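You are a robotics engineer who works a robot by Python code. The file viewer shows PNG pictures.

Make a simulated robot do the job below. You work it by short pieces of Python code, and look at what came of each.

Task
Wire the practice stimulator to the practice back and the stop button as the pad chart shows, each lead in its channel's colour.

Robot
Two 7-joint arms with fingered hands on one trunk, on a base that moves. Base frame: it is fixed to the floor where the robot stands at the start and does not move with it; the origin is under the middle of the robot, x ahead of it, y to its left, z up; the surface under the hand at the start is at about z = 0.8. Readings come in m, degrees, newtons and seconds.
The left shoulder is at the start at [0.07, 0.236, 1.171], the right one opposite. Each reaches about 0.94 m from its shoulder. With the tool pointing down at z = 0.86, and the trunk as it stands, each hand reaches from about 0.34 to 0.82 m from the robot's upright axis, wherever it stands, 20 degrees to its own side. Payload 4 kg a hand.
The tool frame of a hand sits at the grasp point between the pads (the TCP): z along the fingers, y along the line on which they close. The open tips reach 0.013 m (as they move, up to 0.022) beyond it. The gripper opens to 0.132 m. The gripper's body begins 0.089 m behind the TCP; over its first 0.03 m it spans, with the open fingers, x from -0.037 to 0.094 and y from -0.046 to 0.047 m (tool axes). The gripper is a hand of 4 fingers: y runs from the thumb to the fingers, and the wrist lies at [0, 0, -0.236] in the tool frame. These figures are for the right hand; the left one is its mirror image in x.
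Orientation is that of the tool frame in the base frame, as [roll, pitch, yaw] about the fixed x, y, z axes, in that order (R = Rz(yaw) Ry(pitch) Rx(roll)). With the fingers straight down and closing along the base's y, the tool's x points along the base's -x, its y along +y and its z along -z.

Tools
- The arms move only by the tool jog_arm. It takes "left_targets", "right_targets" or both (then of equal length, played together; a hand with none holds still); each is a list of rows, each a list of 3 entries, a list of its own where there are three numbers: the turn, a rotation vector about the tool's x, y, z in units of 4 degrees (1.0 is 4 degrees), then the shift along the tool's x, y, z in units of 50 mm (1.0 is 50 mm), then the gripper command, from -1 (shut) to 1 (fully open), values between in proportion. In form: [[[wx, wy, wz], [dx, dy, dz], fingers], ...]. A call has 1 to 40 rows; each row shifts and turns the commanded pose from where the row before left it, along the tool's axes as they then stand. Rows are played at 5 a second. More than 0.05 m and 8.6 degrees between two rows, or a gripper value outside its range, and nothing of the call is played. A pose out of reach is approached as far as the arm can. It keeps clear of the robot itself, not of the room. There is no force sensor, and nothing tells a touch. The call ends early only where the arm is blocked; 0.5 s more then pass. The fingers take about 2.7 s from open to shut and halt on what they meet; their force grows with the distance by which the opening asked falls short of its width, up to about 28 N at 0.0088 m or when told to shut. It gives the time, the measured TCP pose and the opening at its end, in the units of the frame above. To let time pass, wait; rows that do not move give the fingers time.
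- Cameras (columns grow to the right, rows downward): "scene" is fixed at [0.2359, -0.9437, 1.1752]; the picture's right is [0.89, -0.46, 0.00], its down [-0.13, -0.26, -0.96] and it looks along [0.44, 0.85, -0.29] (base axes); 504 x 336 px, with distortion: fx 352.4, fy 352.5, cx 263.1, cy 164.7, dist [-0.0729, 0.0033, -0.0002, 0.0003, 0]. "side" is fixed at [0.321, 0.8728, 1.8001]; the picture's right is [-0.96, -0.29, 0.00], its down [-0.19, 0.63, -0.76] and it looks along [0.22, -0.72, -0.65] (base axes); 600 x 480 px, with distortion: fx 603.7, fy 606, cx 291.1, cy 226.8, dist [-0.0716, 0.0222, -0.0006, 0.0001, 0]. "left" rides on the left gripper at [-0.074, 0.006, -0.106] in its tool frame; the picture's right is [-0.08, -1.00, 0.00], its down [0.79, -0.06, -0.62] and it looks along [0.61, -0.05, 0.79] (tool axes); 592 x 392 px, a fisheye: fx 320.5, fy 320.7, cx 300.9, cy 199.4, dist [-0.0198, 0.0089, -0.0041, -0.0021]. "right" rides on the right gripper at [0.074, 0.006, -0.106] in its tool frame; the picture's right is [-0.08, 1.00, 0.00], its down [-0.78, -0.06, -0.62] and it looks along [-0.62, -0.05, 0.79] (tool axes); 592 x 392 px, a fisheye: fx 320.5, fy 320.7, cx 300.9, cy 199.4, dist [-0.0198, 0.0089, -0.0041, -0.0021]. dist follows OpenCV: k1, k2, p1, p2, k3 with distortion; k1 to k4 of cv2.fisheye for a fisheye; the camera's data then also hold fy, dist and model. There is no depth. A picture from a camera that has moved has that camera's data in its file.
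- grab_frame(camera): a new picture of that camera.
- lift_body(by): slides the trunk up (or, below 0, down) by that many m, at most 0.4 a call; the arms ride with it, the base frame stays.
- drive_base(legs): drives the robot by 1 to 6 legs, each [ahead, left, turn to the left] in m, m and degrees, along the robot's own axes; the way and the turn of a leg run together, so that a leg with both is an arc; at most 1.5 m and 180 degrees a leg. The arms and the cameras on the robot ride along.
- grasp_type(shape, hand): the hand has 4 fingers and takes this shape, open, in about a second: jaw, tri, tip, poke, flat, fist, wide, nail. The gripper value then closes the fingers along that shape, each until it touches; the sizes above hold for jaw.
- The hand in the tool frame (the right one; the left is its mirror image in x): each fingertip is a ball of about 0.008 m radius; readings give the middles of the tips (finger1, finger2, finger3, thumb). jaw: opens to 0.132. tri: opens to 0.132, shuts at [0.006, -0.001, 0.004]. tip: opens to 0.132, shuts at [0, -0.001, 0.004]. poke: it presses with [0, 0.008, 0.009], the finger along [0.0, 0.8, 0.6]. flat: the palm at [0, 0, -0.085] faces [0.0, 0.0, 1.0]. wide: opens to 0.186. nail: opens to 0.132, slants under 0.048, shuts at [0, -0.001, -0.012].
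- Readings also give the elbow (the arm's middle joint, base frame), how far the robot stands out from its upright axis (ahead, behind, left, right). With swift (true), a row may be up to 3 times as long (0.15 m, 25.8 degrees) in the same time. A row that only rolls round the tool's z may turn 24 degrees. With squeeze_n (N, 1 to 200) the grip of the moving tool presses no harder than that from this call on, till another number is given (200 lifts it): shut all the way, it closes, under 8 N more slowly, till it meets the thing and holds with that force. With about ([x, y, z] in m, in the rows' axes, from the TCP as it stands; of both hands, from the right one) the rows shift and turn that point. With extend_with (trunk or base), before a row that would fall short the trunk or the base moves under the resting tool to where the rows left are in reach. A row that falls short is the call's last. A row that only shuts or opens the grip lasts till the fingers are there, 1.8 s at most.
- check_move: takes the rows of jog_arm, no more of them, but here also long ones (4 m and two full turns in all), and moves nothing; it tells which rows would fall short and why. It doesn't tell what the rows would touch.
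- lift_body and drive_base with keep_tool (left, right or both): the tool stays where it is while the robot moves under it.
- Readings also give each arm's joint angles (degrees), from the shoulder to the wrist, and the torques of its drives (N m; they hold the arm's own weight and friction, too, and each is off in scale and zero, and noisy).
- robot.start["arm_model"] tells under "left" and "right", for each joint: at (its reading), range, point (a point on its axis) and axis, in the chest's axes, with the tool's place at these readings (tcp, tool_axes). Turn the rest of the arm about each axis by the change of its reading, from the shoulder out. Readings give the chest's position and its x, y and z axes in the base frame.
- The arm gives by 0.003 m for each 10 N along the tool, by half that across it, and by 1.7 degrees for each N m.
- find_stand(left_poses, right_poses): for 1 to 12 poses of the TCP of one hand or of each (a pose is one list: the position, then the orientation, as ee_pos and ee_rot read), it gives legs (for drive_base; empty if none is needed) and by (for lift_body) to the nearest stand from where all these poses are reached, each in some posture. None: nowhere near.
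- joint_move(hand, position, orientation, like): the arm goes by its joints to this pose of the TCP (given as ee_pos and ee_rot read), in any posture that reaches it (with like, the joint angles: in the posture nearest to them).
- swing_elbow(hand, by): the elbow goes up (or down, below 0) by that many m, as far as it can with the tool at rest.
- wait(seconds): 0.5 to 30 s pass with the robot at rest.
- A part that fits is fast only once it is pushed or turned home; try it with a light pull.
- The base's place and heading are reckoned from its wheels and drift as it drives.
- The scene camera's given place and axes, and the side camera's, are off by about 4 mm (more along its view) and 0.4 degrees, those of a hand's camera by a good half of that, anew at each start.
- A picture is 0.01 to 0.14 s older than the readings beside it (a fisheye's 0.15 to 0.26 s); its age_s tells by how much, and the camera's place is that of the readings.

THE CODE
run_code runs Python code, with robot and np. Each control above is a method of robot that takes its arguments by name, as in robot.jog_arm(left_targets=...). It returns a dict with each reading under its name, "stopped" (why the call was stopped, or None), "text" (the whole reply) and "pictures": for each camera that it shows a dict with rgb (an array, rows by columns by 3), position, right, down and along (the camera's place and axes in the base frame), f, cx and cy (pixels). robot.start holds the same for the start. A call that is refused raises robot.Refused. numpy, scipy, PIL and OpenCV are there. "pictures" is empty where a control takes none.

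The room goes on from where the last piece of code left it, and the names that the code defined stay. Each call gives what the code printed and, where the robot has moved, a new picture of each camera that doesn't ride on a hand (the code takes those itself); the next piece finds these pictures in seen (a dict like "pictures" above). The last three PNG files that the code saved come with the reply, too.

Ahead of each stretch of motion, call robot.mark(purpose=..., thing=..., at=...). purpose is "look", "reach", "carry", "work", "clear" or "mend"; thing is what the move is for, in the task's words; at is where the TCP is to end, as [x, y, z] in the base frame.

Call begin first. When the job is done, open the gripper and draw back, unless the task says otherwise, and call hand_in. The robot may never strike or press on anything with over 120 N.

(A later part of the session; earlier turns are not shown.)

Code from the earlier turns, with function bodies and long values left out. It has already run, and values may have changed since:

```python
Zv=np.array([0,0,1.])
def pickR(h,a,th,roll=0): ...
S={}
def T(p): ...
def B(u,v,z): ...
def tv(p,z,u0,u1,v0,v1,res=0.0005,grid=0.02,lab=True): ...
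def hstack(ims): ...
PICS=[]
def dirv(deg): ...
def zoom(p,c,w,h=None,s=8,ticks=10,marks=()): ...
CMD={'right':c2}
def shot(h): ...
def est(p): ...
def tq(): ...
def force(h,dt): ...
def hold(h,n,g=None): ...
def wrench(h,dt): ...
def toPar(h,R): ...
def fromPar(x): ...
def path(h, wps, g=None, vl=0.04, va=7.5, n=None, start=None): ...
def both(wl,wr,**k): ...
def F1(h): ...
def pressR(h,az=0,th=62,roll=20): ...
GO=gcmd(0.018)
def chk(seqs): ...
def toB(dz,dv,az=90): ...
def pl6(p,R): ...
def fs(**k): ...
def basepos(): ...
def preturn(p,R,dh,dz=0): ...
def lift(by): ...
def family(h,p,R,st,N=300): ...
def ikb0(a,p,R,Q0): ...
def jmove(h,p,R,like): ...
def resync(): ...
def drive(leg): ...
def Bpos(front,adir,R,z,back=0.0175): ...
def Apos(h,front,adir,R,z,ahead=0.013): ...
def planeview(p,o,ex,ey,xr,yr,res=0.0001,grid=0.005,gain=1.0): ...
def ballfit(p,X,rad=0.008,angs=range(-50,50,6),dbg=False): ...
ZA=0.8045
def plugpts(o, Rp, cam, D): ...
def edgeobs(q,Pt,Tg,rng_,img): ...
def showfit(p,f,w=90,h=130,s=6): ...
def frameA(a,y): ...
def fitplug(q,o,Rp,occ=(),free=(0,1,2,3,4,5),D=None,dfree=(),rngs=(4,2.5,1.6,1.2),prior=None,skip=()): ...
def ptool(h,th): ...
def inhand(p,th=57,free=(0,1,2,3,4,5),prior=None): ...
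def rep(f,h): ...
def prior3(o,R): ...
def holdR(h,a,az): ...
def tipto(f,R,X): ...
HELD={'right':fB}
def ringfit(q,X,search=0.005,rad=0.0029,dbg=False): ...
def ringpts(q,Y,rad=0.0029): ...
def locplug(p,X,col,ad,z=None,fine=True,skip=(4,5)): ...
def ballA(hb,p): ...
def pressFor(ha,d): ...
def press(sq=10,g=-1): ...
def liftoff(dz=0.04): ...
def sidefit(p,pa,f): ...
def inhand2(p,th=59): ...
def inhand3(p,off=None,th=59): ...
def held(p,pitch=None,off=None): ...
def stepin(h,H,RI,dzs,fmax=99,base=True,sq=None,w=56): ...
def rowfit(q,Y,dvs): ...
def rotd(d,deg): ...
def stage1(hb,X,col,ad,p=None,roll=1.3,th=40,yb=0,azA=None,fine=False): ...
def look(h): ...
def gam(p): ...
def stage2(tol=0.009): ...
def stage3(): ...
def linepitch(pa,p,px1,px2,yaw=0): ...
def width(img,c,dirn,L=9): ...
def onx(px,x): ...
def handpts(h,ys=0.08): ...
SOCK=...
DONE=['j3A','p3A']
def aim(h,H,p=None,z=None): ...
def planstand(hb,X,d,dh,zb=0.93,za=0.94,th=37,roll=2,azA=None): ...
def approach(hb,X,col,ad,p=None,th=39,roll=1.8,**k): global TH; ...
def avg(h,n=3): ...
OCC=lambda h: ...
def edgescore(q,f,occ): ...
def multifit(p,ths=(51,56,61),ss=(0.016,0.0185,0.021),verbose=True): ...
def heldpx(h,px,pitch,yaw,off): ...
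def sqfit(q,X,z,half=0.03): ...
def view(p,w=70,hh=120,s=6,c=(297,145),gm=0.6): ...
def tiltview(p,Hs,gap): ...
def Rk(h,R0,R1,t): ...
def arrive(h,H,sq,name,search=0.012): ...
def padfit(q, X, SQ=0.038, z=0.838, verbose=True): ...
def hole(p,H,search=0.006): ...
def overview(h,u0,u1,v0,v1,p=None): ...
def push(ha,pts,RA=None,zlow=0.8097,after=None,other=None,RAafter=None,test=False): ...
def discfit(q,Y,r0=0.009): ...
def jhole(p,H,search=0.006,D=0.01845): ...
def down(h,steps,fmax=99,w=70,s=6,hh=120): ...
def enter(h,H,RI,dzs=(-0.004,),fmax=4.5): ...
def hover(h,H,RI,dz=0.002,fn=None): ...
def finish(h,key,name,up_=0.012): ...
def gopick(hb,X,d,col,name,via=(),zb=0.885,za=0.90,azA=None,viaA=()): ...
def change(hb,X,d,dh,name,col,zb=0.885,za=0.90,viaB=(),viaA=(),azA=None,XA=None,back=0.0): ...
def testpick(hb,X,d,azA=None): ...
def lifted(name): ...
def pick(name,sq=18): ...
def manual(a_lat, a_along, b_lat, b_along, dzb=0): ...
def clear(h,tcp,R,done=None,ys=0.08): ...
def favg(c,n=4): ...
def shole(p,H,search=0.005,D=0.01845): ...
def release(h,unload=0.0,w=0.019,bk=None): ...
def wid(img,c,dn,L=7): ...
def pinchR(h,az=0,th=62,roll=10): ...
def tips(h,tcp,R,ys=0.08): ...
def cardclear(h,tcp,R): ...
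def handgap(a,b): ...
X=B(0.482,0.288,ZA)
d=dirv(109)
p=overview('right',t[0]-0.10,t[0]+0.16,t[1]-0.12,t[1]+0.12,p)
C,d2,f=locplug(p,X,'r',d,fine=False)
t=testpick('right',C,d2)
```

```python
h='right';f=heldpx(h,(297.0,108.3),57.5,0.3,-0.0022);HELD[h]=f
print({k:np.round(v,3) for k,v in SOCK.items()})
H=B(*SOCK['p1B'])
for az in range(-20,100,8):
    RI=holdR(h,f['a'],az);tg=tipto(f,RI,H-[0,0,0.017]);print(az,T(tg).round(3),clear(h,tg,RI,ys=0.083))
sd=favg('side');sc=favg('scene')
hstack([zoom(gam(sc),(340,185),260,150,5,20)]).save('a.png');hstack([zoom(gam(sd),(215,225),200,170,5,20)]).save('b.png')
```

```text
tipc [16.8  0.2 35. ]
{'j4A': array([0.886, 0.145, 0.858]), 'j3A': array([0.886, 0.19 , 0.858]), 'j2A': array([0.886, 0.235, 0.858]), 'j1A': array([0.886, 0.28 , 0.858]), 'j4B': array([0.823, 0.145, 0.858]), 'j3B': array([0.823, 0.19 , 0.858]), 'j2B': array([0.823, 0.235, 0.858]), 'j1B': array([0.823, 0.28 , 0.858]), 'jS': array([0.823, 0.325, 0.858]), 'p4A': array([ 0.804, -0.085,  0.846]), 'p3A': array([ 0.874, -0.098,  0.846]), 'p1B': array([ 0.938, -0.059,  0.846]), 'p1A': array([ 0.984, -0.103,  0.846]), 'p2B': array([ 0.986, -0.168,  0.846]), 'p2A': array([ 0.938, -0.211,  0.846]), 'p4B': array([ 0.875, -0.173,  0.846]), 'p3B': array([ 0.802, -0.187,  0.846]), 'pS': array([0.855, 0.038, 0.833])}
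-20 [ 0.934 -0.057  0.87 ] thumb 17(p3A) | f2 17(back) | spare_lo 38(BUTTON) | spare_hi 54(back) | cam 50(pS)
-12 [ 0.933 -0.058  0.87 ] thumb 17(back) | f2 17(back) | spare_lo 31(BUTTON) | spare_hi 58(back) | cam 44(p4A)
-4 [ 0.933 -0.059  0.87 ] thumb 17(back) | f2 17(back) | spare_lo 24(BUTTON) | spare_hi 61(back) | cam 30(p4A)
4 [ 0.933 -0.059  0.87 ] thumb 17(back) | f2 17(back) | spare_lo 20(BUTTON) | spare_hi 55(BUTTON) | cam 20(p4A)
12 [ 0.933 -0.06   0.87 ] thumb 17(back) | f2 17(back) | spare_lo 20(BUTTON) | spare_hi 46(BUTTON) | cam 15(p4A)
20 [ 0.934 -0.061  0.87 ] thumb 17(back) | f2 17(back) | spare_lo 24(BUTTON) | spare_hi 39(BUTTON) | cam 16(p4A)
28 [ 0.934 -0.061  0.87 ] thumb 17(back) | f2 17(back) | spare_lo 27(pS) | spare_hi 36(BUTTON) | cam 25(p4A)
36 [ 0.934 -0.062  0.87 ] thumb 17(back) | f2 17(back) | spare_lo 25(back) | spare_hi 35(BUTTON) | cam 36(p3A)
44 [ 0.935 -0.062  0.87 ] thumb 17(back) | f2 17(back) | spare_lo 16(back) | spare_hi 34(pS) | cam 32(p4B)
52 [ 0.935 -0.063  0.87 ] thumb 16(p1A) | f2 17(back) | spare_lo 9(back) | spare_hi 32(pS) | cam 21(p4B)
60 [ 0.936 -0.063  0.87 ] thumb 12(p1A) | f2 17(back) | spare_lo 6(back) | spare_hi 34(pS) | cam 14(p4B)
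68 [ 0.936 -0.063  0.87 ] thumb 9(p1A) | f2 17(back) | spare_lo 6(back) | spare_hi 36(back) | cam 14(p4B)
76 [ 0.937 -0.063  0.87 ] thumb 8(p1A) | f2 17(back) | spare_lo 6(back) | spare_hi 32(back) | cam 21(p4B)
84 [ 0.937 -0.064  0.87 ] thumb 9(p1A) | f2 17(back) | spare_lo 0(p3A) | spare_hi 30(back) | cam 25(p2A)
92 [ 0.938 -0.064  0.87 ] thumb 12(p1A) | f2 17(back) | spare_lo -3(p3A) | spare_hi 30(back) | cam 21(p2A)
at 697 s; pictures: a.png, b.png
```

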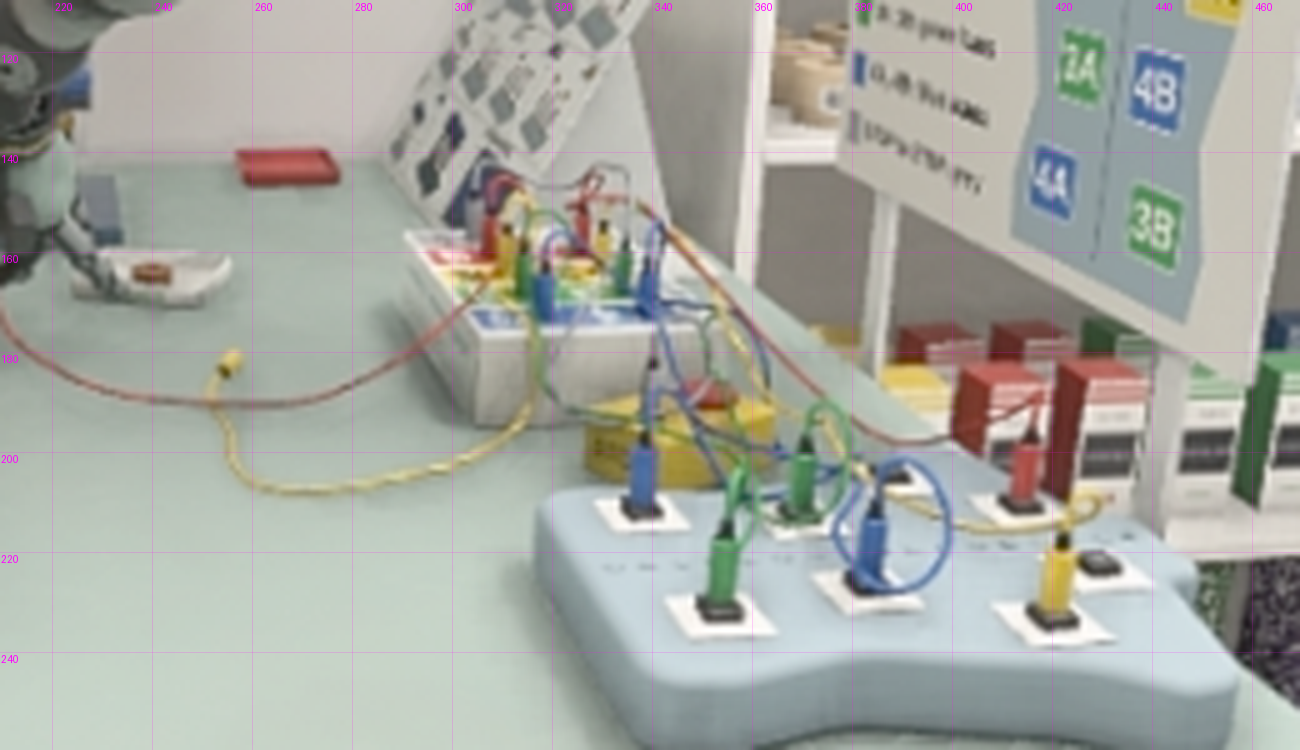

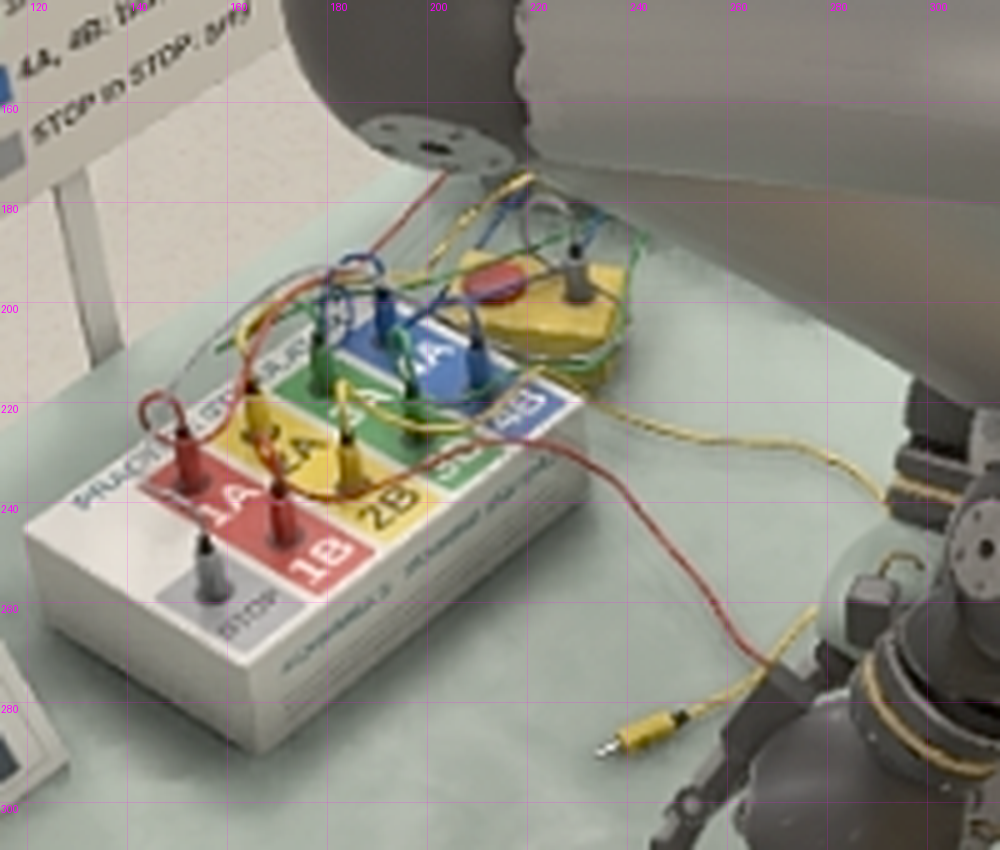

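```python
az=32;RI=holdR(h,f['a'],az);R0=CMD[h][1];print(T(CMD[h][0]),toPar(h,R0),toPar(h,RI))
wps=[(B(0.53,0.235,0.93),Rk(h,R0,RI,0.15)),(B(0.66,0.17,1.13),Rk(h,R0,RI,0.5)),(B(0.80,0.09,1.20),Rk(h,R0,RI,0.8)),(B(0.915,-0.03,1.13),RI),(tipto(f,RI,H+[0,0,0.11]),RI),(tipto(f,RI,H+[0,0,0.032]),RI)]
sq={h:path(h,wps,vl=0.045)};print(len(sq[h]),chk(sq))
J=B(0.823,0.28,0.895)
for s in sq[h]: print(T(s[0]).round(3),round(np.linalg.norm(s[0]-J),3),round(handgap(CMD['left'],s),3))
print(T(np.array(S['left_elbow'])),T(np.array(S['right_elbow'])))
```

```text
[0.4828 0.2846 0.8537] [38.9356 -2.7801 19.2749] [  6.2177 -31.9009 122.0874]
24 every row is in reach
[0.492 0.274 0.868] 0.332 0.035
[0.51  0.253 0.898] 0.314 0.05
[0.53  0.235 0.93 ] 0.299 0.07
[0.55  0.221 0.964] 0.288 0.096
[0.57  0.21  1.001] 0.283 0.126
[0.59  0.201 1.038] 0.284 0.159
[0.612 0.192 1.074] 0.29 0.196
[0.636 0.182 1.106] 0.298 0.234
[0.66 0.17 1.13] 0.306 0.267
[0.685 0.157 1.149] 0.314 0.29
[0.712 0.144 1.167] 0.324 0.313
[0.74  0.129 1.183] 0.336 0.336
[0.769 0.112 1.195] 0.348 0.358
[0.799 0.091 1.2  ] 0.36 0.38
[0.829 0.064 1.195] 0.37 0.399
[0.859 0.035 1.183] 0.38 0.417
[0.886 0.006 1.165] 0.39 0.436
[ 0.909 -0.022  1.141] 0.399 0.455
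[ 0.922 -0.041  1.106] 0.397 0.463
[ 0.929 -0.053  1.065] 0.388 0.463
[ 0.933 -0.06   1.022] 0.379 0.461
[ 0.934 -0.061  0.979] 0.369 0.456
[ 0.934 -0.061  0.936] 0.361 0.452
[ 0.934 -0.061  0.919] 0.36 0.452
[0.4881 0.4498 1.3664] [ 0.6529 -0.162   1.1722]
at 697 s; pictures: scene, side
```

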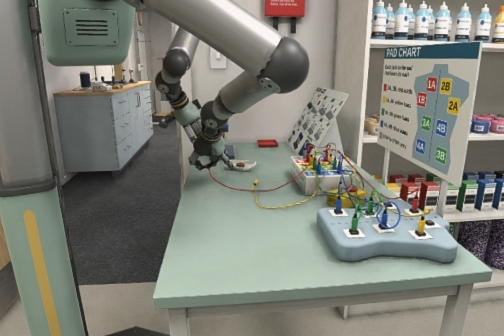

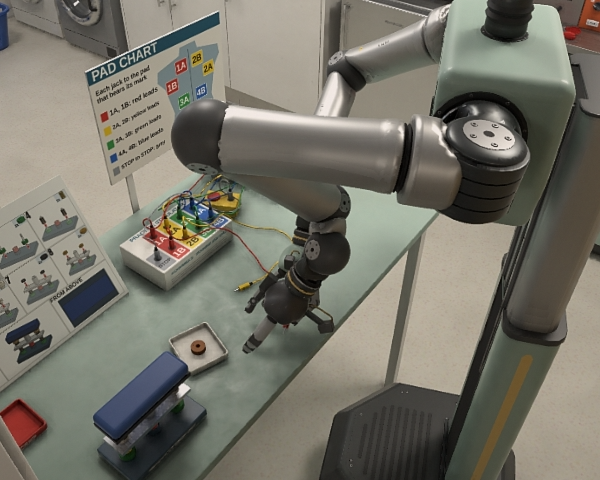

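```python
wps=[(B(0.53,0.235,0.93),Rk(h,R0,RI,0.15)),(B(0.66,0.18,1.17),Rk(h,R0,RI,0.5)),(B(0.80,0.10,1.25),Rk(h,R0,RI,0.8)),(B(0.915,-0.03,1.15),RI),(tipto(f,RI,H+[0,0,0.11]),RI),(tipto(f,RI,H+[0,0,0.032]),RI)]
sq={h:path(h,wps,vl=0.045)};t=chk(sq);print(len(sq[h]),t,max(np.linalg.norm(s[0]-J) for s in sq[h]))
if t.startswith('every'): p,Y=arrive(h,H,sq,'red lead 1B')
```

```text
26 every row is in reach 0.4140124056481411
right err mm [-3.3 -2.5  1.1] deg [ 0.25 -0.1   0.33] w 0.0074 q [  89.   62. -121.   95.  -27.  -15.   18.]
ring [ 0.9392 -0.0568  0.846 ] 0.9
at 704 s; pictures: scene, side, a.png, b.png
```

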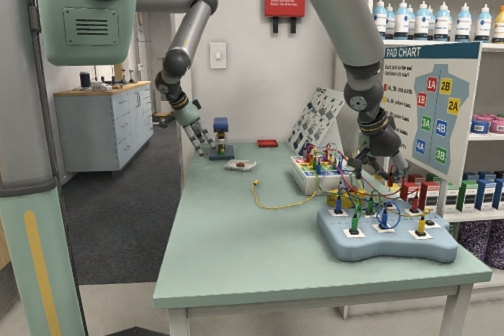

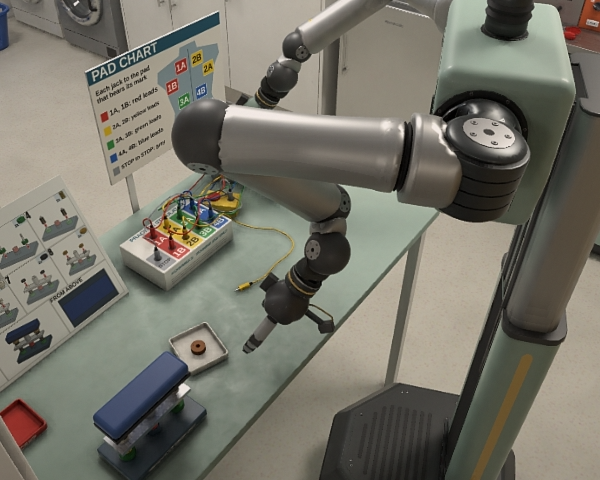

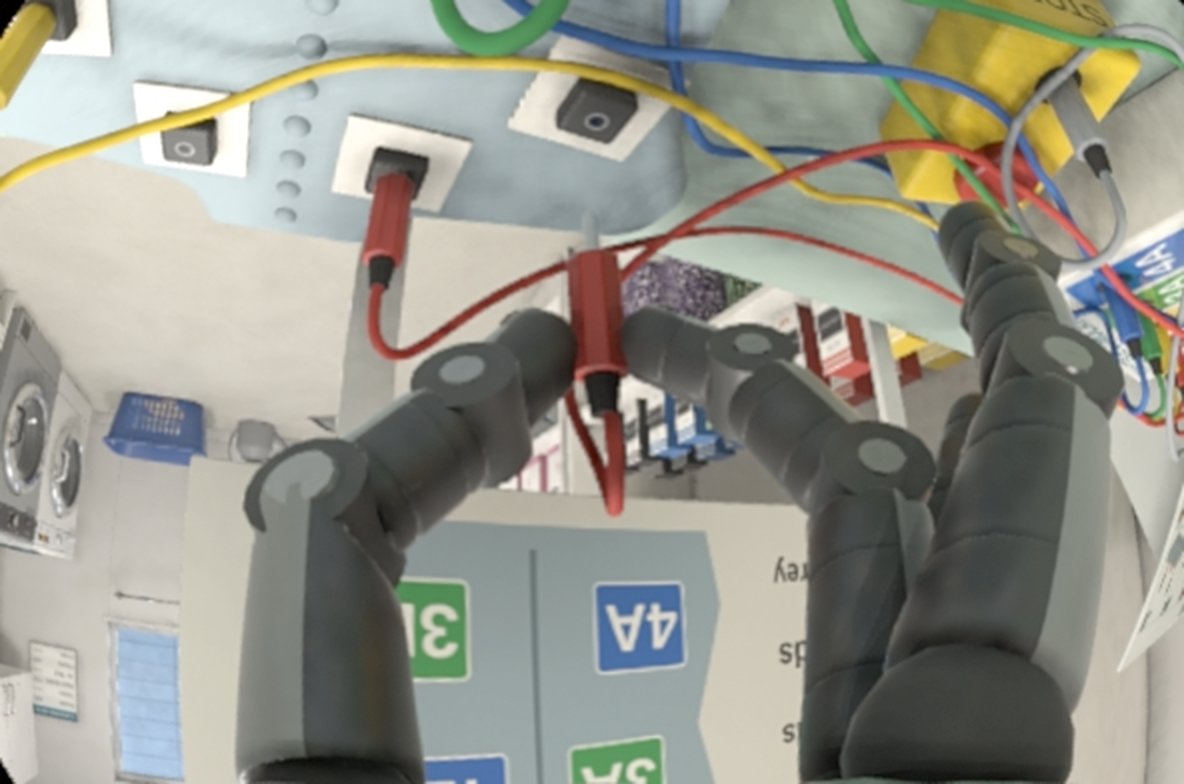

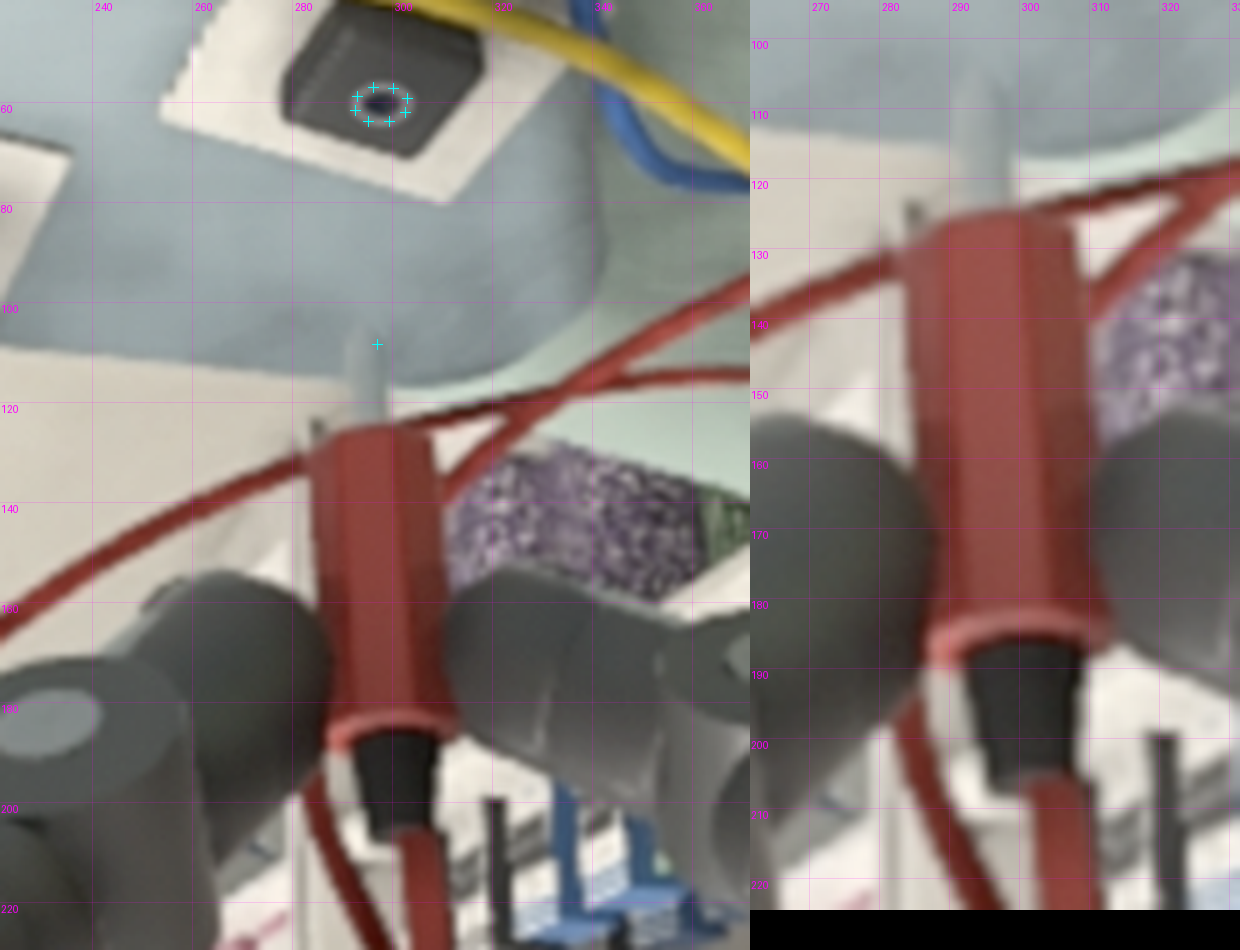

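```python
f=heldpx(h,(294.8,108.6),57.5,-0.7,-0.0022);HELD[h]=f;RI=holdR(h,f['a'],az)
H=hole(p,Y)
robot.mark(purpose='work',thing='red lead 1B into pad 1B',at=tipto(f,RI,H-[0,0,0.016]).round(3).tolist())
H2,im=hover(h,H,RI,0.003);hstack([im,zoom(gam(PICS[-1]),(320,140),220,195,4,20)]).save('a.png')
```

```text
tipc [16.8 -0.9 34.9]
 pad size 38.25 38.2 centre [ 0.9399 -0.0564  0.838 ] scaled [ 0.9393 -0.0567  0.8387] ring [ 0.9392 -0.0568  0.846 ] 0.9 -> [ 0.939  -0.0569  0.8462]
 pad size 37.45 36.55 centre [ 0.9407 -0.058   0.838 ] scaled [ 0.9451 -0.0557  0.8339] ring [ 0.939  -0.0597  0.8462] 0.89 -> [ 0.9445 -0.0568  0.8414]
 tip [ 0.939  -0.0569  0.8492] hole-tip mm [ 5.4  0.1 -7.7] err [-0.7 -1.6  1.2]
at 705 s; pictures: scene, side, a.png
```

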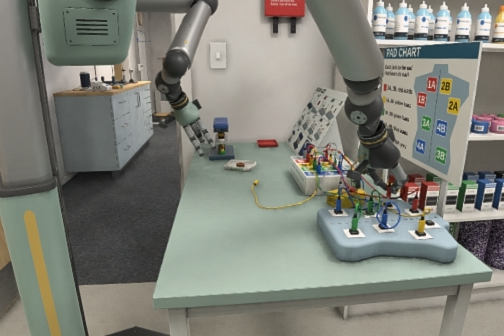

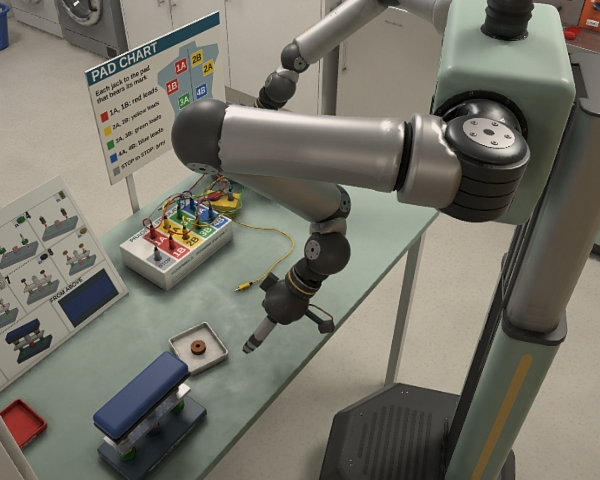

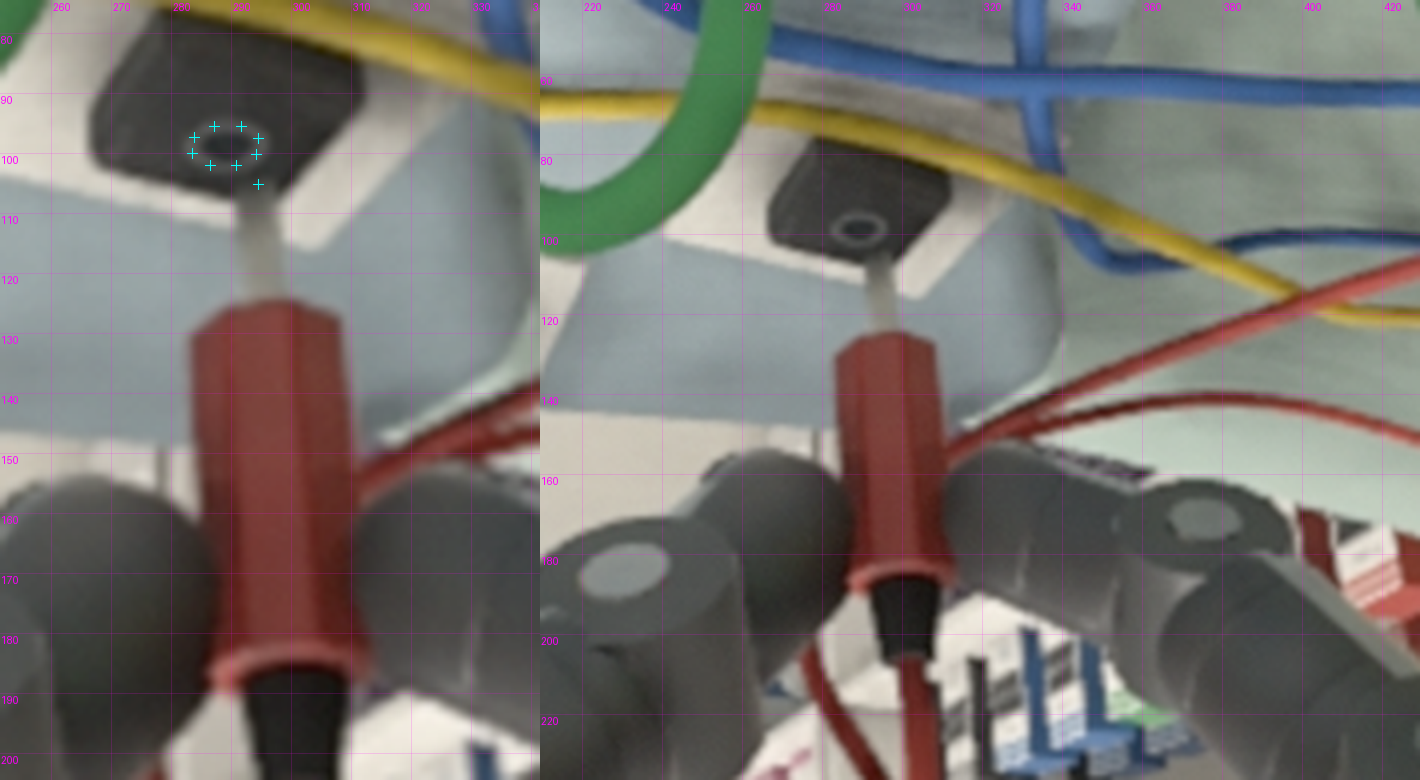

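```python
H2=B(0.9391,-0.0596,0.8462)
ims,F=enter(h,H2,RI,(-0.005,));hstack(ims+[zoom(gam(PICS[-1]),(297,130),90,110,7,10)]).save('a.png')
```

```text
-0.005 [-3.3 -0.7  5.2] [-1.2 -1.6  3. ] 0.0078
at 707 s; pictures: scene, side, a.png
```

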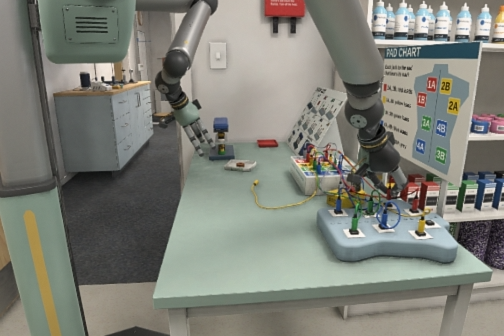

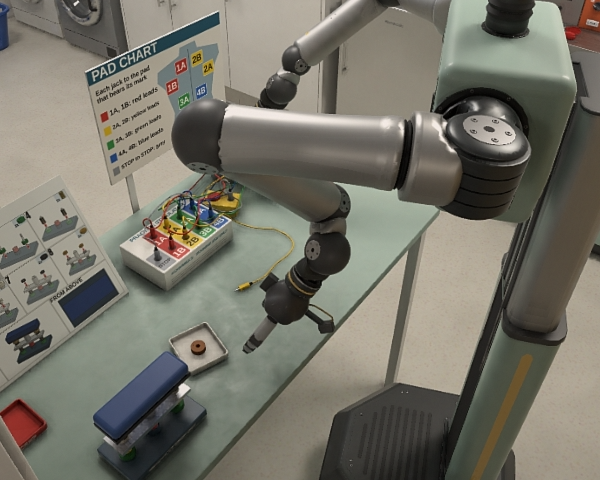

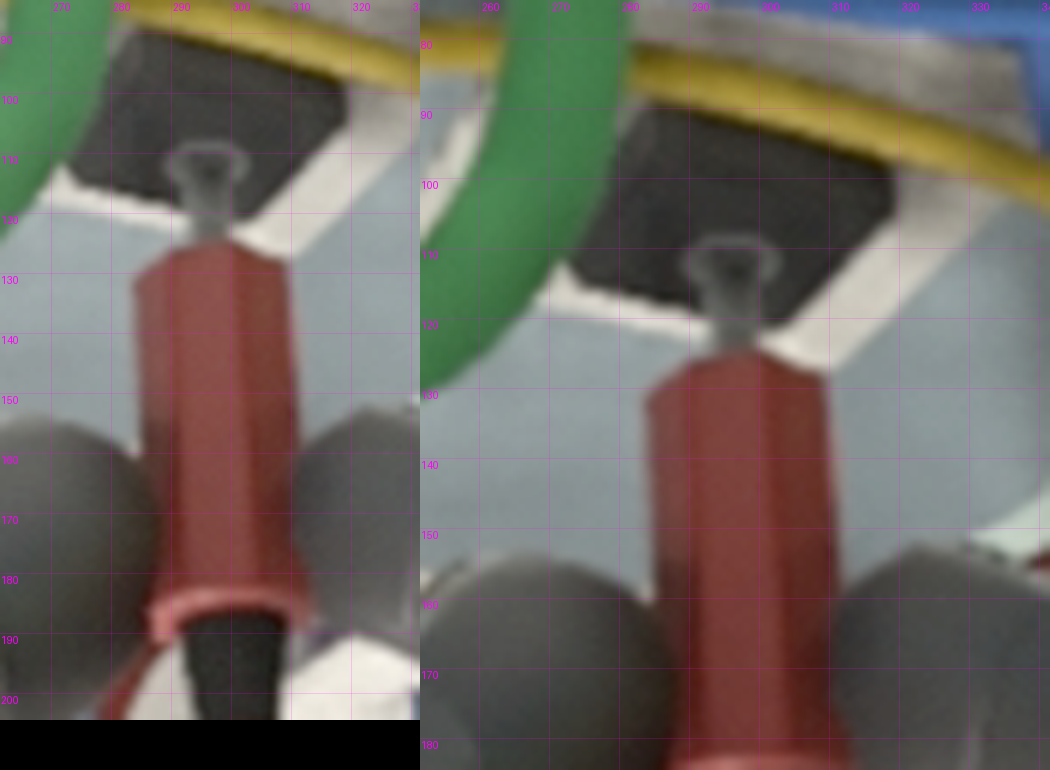

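```python
ims,F=down(h,[-dirv(az)*0.0013-Zv*0.012,0.004,0.003],fmax=15);hstack(ims).save('a.png')
```

```text
[-0.0013 -0.0003 -0.012 ] [-2.4 -1.  12.6] [ 0.1 -1.3  7.5] 0.0087
0.004 [-2.5 -0.9 12.6] [-0.6 -0.4  5.6] 0.0087
0.003 [-3.9 -3.1 17.3] [-0.5 -0.2  8.4] 0.0087
at 709 s; pictures: scene, side, a.png
```

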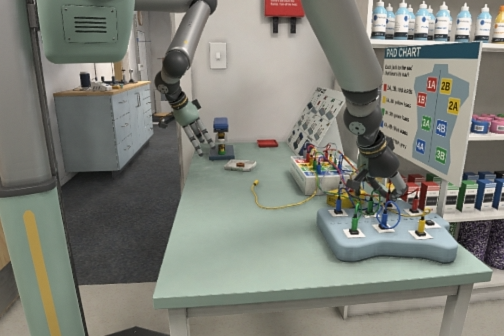

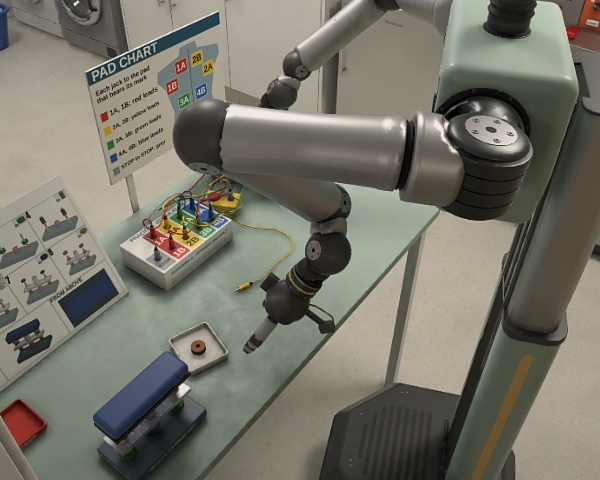

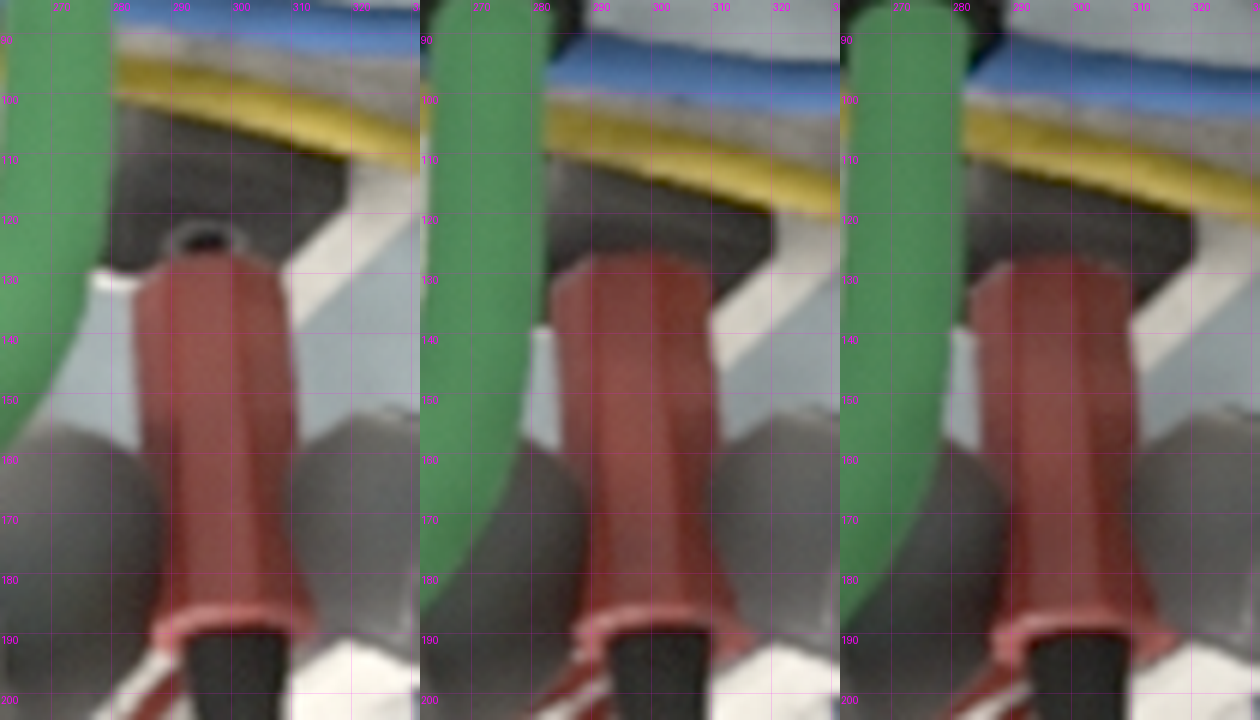

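```python
finish(h,'p1B','red lead 1B',0.0135);print(DONE,T(CMD[h][0]))
```

```text
-0.0135 [-0.7  0.6 -7.7] [-1.  -0.9 -1.6] 0.0073
['j3A', 'p3A', 'j4A', 'p4A', 'p2A', 'j2A', 'j1A', 'p1A', 'p4B', 'j4B', 'pS', 'j3B', 'p3B', 'jS', 'j2B', 'j1B', 'p1B'] [ 0.9204 -0.0712  0.9295]
at 713 s; pictures: scene, side, a.png, b.png
```

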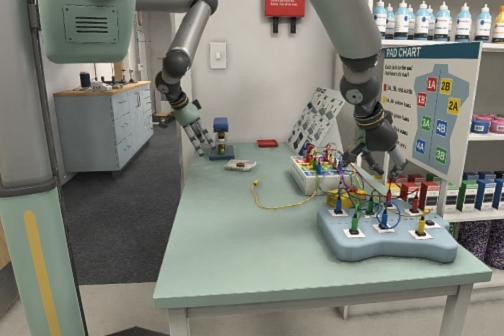

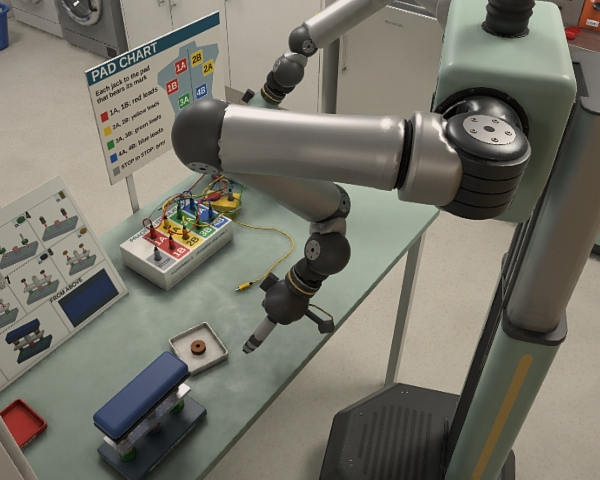

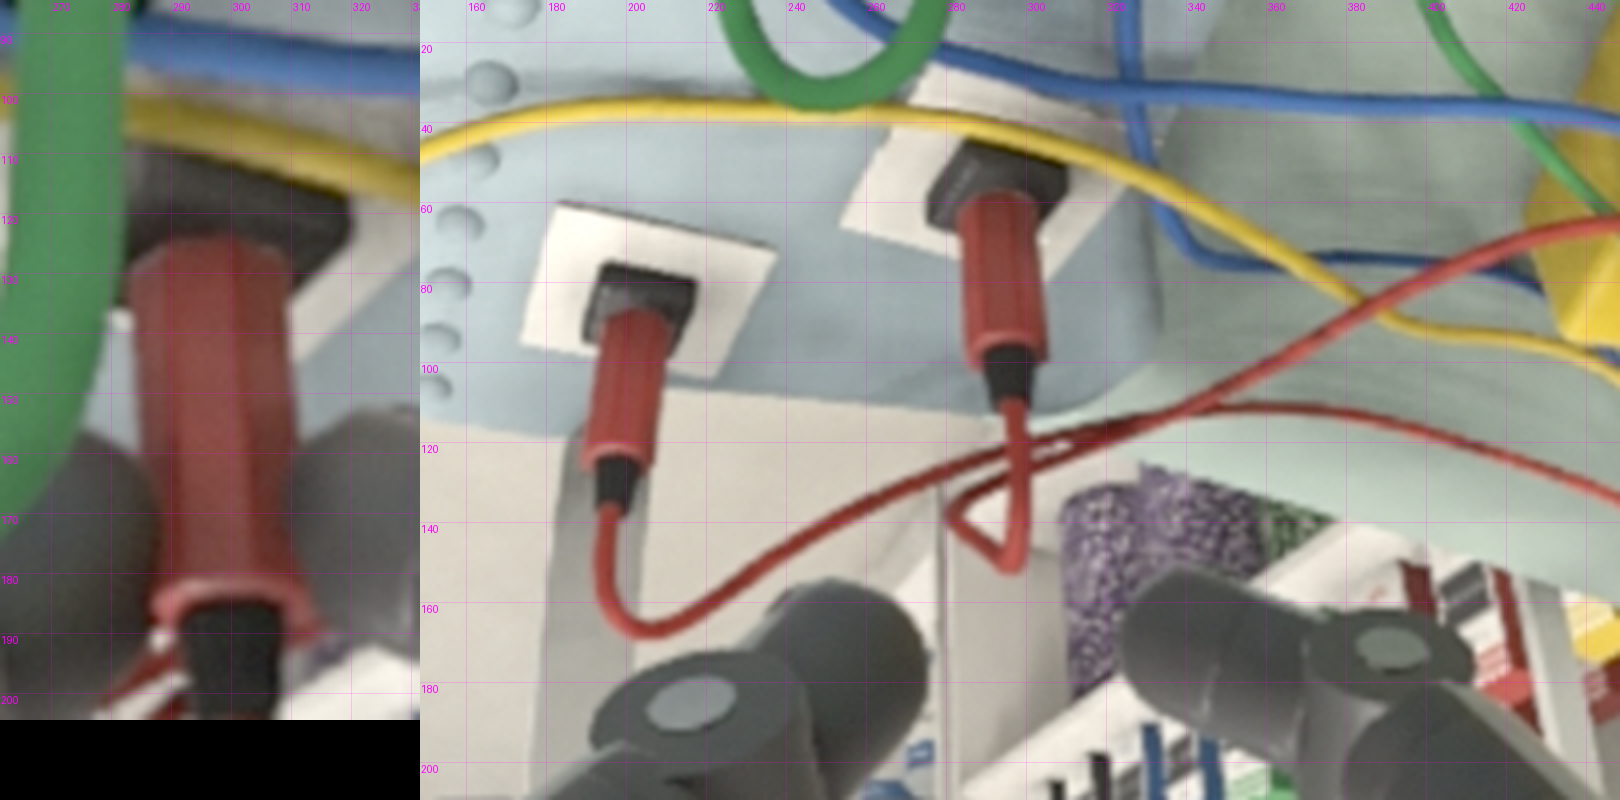

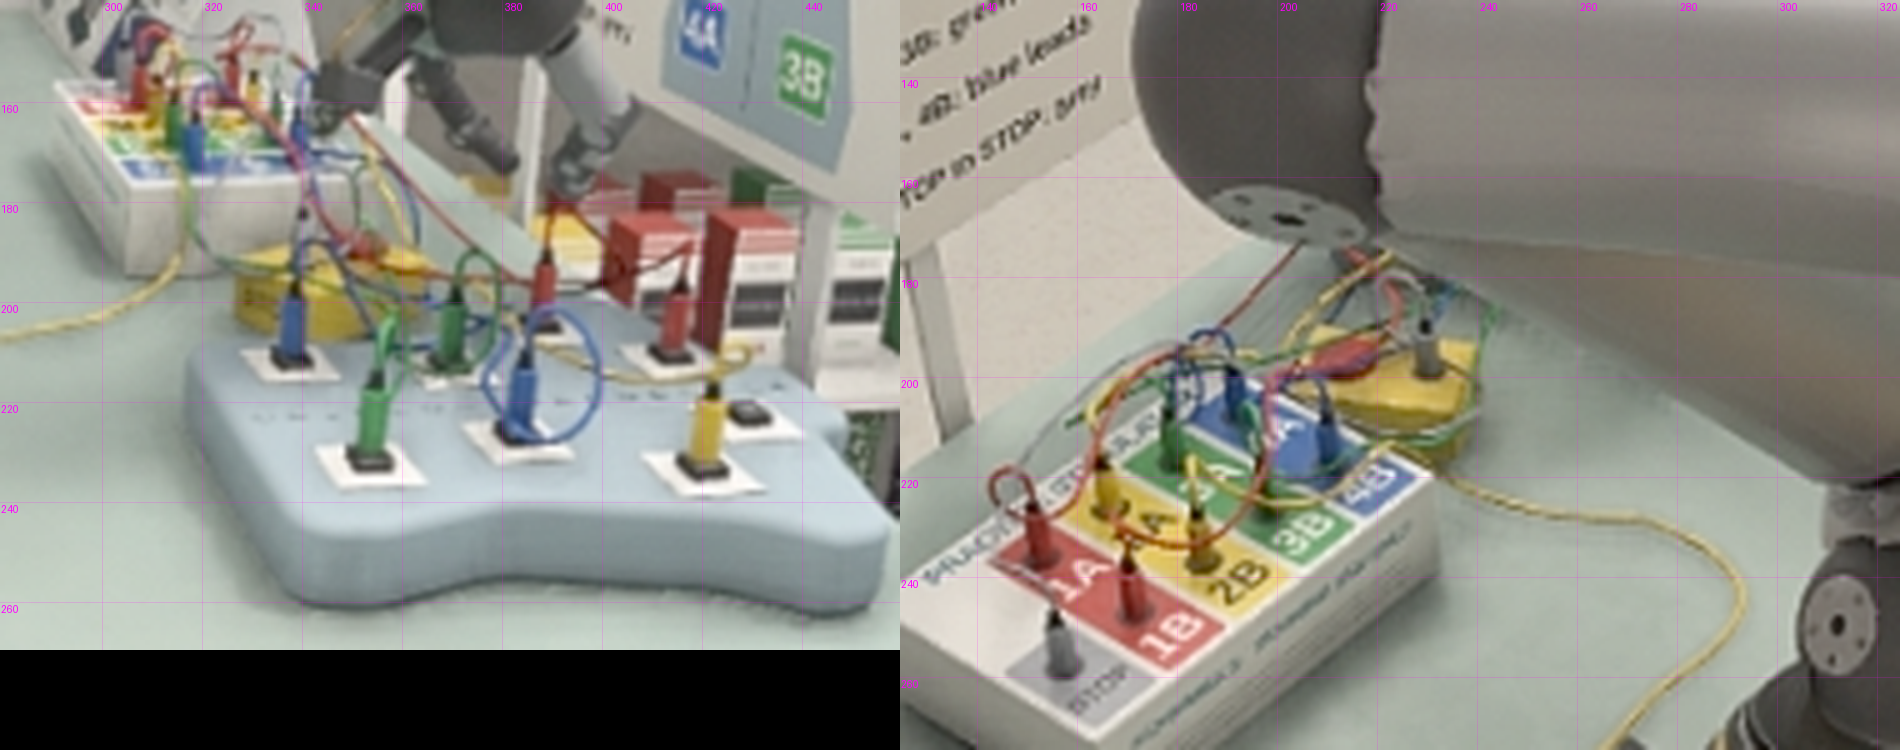

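```python
sd=favg('side');tv(sd,0.804,0.50,0.85,0.0,0.50,0.0005,0.02).save('a.png')
X=B(0.646,0.245,ZA);d=dirv(70);fr=X+d*0.0134;RB0=pickR('right',d,39,1.8);RA0=pressFor('left',d)
print(tips('left',Apos('left',fr,d,RA0,0.81),RA0,0.1));print(tips('right',Bpos(fr,d,RB0,0.811,0.018),RB0,0.102))
print(clear('right',Bpos(fr,d,RB0,0.811,0.018),RB0,ys=0.103));print(clear('left',Apos('left',fr,d,RA0,0.81),RA0,ys=0.1))
R0=CMD['right'][1];via=[(B(0.87,-0.06,0.995),0.1),(B(0.72,0.10,0.985),0.65)];viaA=[(B(0.58,0.40,0.945),0.5)]
wb=[(w,Rk('right',R0,RB0,t)) for w,t in via]+[(Bpos(fr,d,RB0,0.885,0.018),RB0)];wa=[(w,Rk('left',CMD['left'][1],RA0,t)) for w,t in viaA]+[(Apos('left',fr+d*0.01,d,RA0,0.90),RA0)]
sq=both(wa,wb,g=GO,vl=0.045)
for a,b in zip(sq['left'],sq['right']): print(T(a[0]).round(3),T(b[0]).round(3),round(handgap(a,b),3),clear('right',b[0],b[1],ys=0.103))
sq=both(wa+[(Apos('left',fr,d,RA0,z),RA0) for z in(0.83,0.81)],wb+[(Bpos(fr,d,RB0,z,0.018),RB0) for z in(0.83,0.811)],g=GO,vl=0.045);print(chk(sq))
```

```text
thumb [0.719 0.363 0.846]; f2 [0.711 0.342 0.837]; spare_lo [0.664 0.274 0.798]; spare_hi [0.7   0.253 0.819]; cam [0.595 0.366 0.898]
thumb [0.632 0.245 0.811]; f2 [0.655 0.237 0.811]; spare_lo [0.746 0.222 0.83 ]; spare_hi [0.734 0.188 0.801]; cam [0.642 0.229 0.944]
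thumb 133(stim) | f2 91(stim) | spare_lo 20(stim) | spare_hi 31(stim) | cam 136(stim)
thumb 47(stim) | f2 55(stim) | spare_lo 103(stim) | spare_hi 67(stim) | cam 162(stim)
[0.473 0.415 0.923] [ 0.908 -0.069  0.947] 0.436 thumb 56(p1B) | f2 59(p1B) | spare_lo 64(pS) | spare_hi 86(pS) | cam 98(p4A)
[0.484 0.414 0.927] [ 0.885 -0.065  0.983] 0.414 thumb 89(p3A) | f2 97(p3A) | spare_lo 106(pS) | spare_hi 126(pS) | cam 133(p4A)
[0.495 0.413 0.93 ] [ 0.865 -0.057  0.995] 0.393 thumb 100(p3A) | f2 112(p3A) | spare_lo 128(pS) | spare_hi 146(pS) | cam 150(p4A)
[0.507 0.412 0.934] [ 0.849 -0.047  0.995] 0.372 thumb 103(p3A) | f2 119(p4A) | spare_lo 138(pS) | spare_hi 153(pS) | cam 157(p4A)
[0.519 0.411 0.937] [ 0.834 -0.035  0.995] 0.352 thumb 105(p4A) | f2 120(p4A) | spare_lo 139(j4B) | spare_hi 157(j4B) | cam 167(p4A)
[0.531 0.409 0.94 ] [ 0.82  -0.023  0.994] 0.334 thumb 105(p4A) | f2 124(p4A) | spare_lo 139(j4B) | spare_hi 156(j4B) | cam 179(p4A)
[0.543 0.407 0.942] [ 0.806 -0.01   0.994] 0.317 thumb 108(p4A) | f2 127(pS) | spare_lo 140(j4B) | spare_hi 156(j4B) | cam 193(p4A)
[0.555 0.405 0.944] [0.792 0.004 0.993] 0.301 thumb 114(p4A) | f2 129(pS) | spare_lo 142(j4B) | spare_hi 155(j4B) | cam 207(p4A)
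[0.567 0.402 0.945] [0.78  0.018 0.992] 0.287 thumb 123(p4A) | f2 132(pS) | spare_lo 143(j4B) | spare_hi 153(j4B) | cam 223(p4A)
[0.58  0.4   0.945] [0.767 0.033 0.991] 0.273 thumb 132(pS) | f2 137(pS) | spare_lo 145(j4B) | spare_hi 151(j4B) | cam 233(stim)
[0.592 0.397 0.945] [0.755 0.049 0.99 ] 0.253 thumb 134(stim) | f2 133(j4B) | spare_lo 145(j4B) | spare_hi 147(j4B) | cam 235(stim)
[0.604 0.395 0.945] [0.744 0.065 0.988] 0.233 thumb 128(stim) | f2 128(j4B) | spare_lo 145(j4B) | spare_hi 142(j4B) | cam 237(stim)
[0.616 0.392 0.945] [0.733 0.081 0.987] 0.213 thumb 125(stim) | f2 126(j4B) | spare_lo 144(j4B) | spare_hi 136(j4B) | cam 239(j4B)
[0.628 0.388 0.944] [0.722 0.098 0.985] 0.196 thumb 125(stim) | f2 125(j4B) | spare_lo 143(j4B) | spare_hi 129(j4B) | cam 241(j4B)
[0.64  0.385 0.944] [0.711 0.115 0.982] 0.169 thumb 127(stim) | f2 126(j4B) | spare_lo 138(j4B) | spare_hi 120(j4B) | cam 242(j4B)
[0.652 0.382 0.943] [0.7   0.132 0.974] 0.141 thumb 128(stim) | f2 125(stim) | spare_lo 128(j3B) | spare_hi 106(j4B) | cam 240(j4B)
[0.664 0.378 0.942] [0.689 0.151 0.962] 0.112 thumb 128(stim) | f2 120(stim) | spare_lo 114(j3B) | spare_hi 89(j4B) | cam 235(j4B)
[0.676 0.374 0.941] [0.678 0.17  0.948] 0.085 thumb 127(stim) | f2 115(stim) | spare_lo 97(j3B) | spare_hi 73(j4B) | cam 228(j3B)
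[0.688 0.37  0.94 ] [0.667 0.189 0.932] 0.062 thumb 128(stim) | f2 111(stim) | spare_lo 81(j3B) | spare_hi 62(j4B) | cam 218(stim)
[0.699 0.366 0.938] [0.657 0.209 0.914] 0.044 thumb 130(stim) | f2 105(stim) | spare_lo 70(j3B) | spare_hi 51(stim) | cam 205(stim)
[0.711 0.362 0.936] [0.647 0.23  0.896] 0.036 thumb 134(stim) | f2 103(stim) | spare_lo 54(stim) | spare_hi 36(stim) | cam 191(stim)
[0.716 0.361 0.935] [0.643 0.238 0.888] 0.031 thumb 136(stim) | f2 104(stim) | spare_lo 46(stim) | spare_hi 35(stim) | cam 186(stim)
every row is in reach
at 713 s; pictures: scene, side, a.png
```

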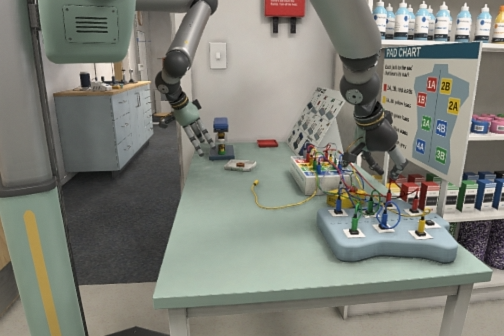

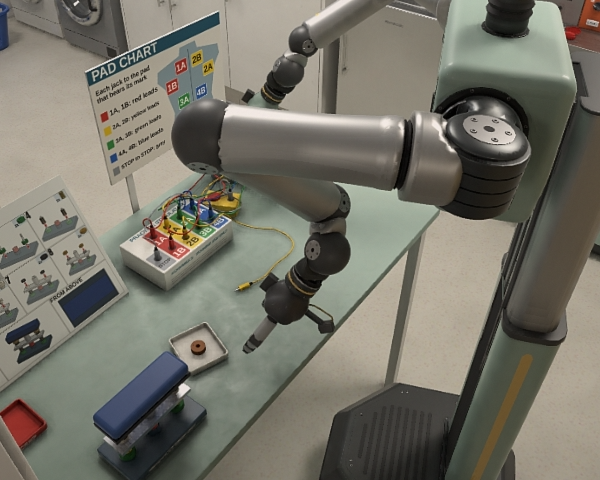

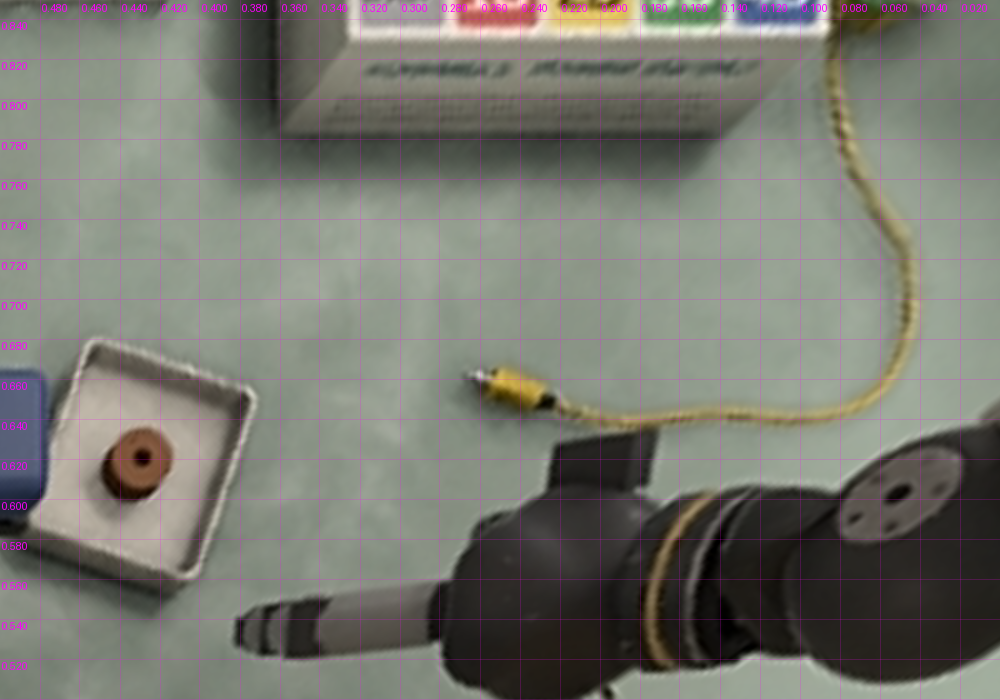

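```python
X=B(0.646,0.246,ZA)
via=[(B(0.89,-0.065,0.995),0.05),(B(0.72,0.10,0.985),0.65)]
res=gopick('right',X,d,'y','yellow lead 2B',via=via,viaA=viaA)
if res: p,C,d2=res
```

```text
23 every row is in reach
left err mm [-0.9  1.6  3.8] deg [ 0.19  0.69 -0.48] w 0.0187 q [  92.   28. -123.  106.  -42.  -38.   22.]
right err mm [0.9 1.4 1. ] deg [-0.12  0.02  0.05] w 0.0183 q [ 55.  38. -94. 113. -25. -43. 170.]
 plug [0.644  0.2422 0.8045] dir 70.2 size [12.  27.7] rms None
at 719 s; pictures: scene, side, a.png
```

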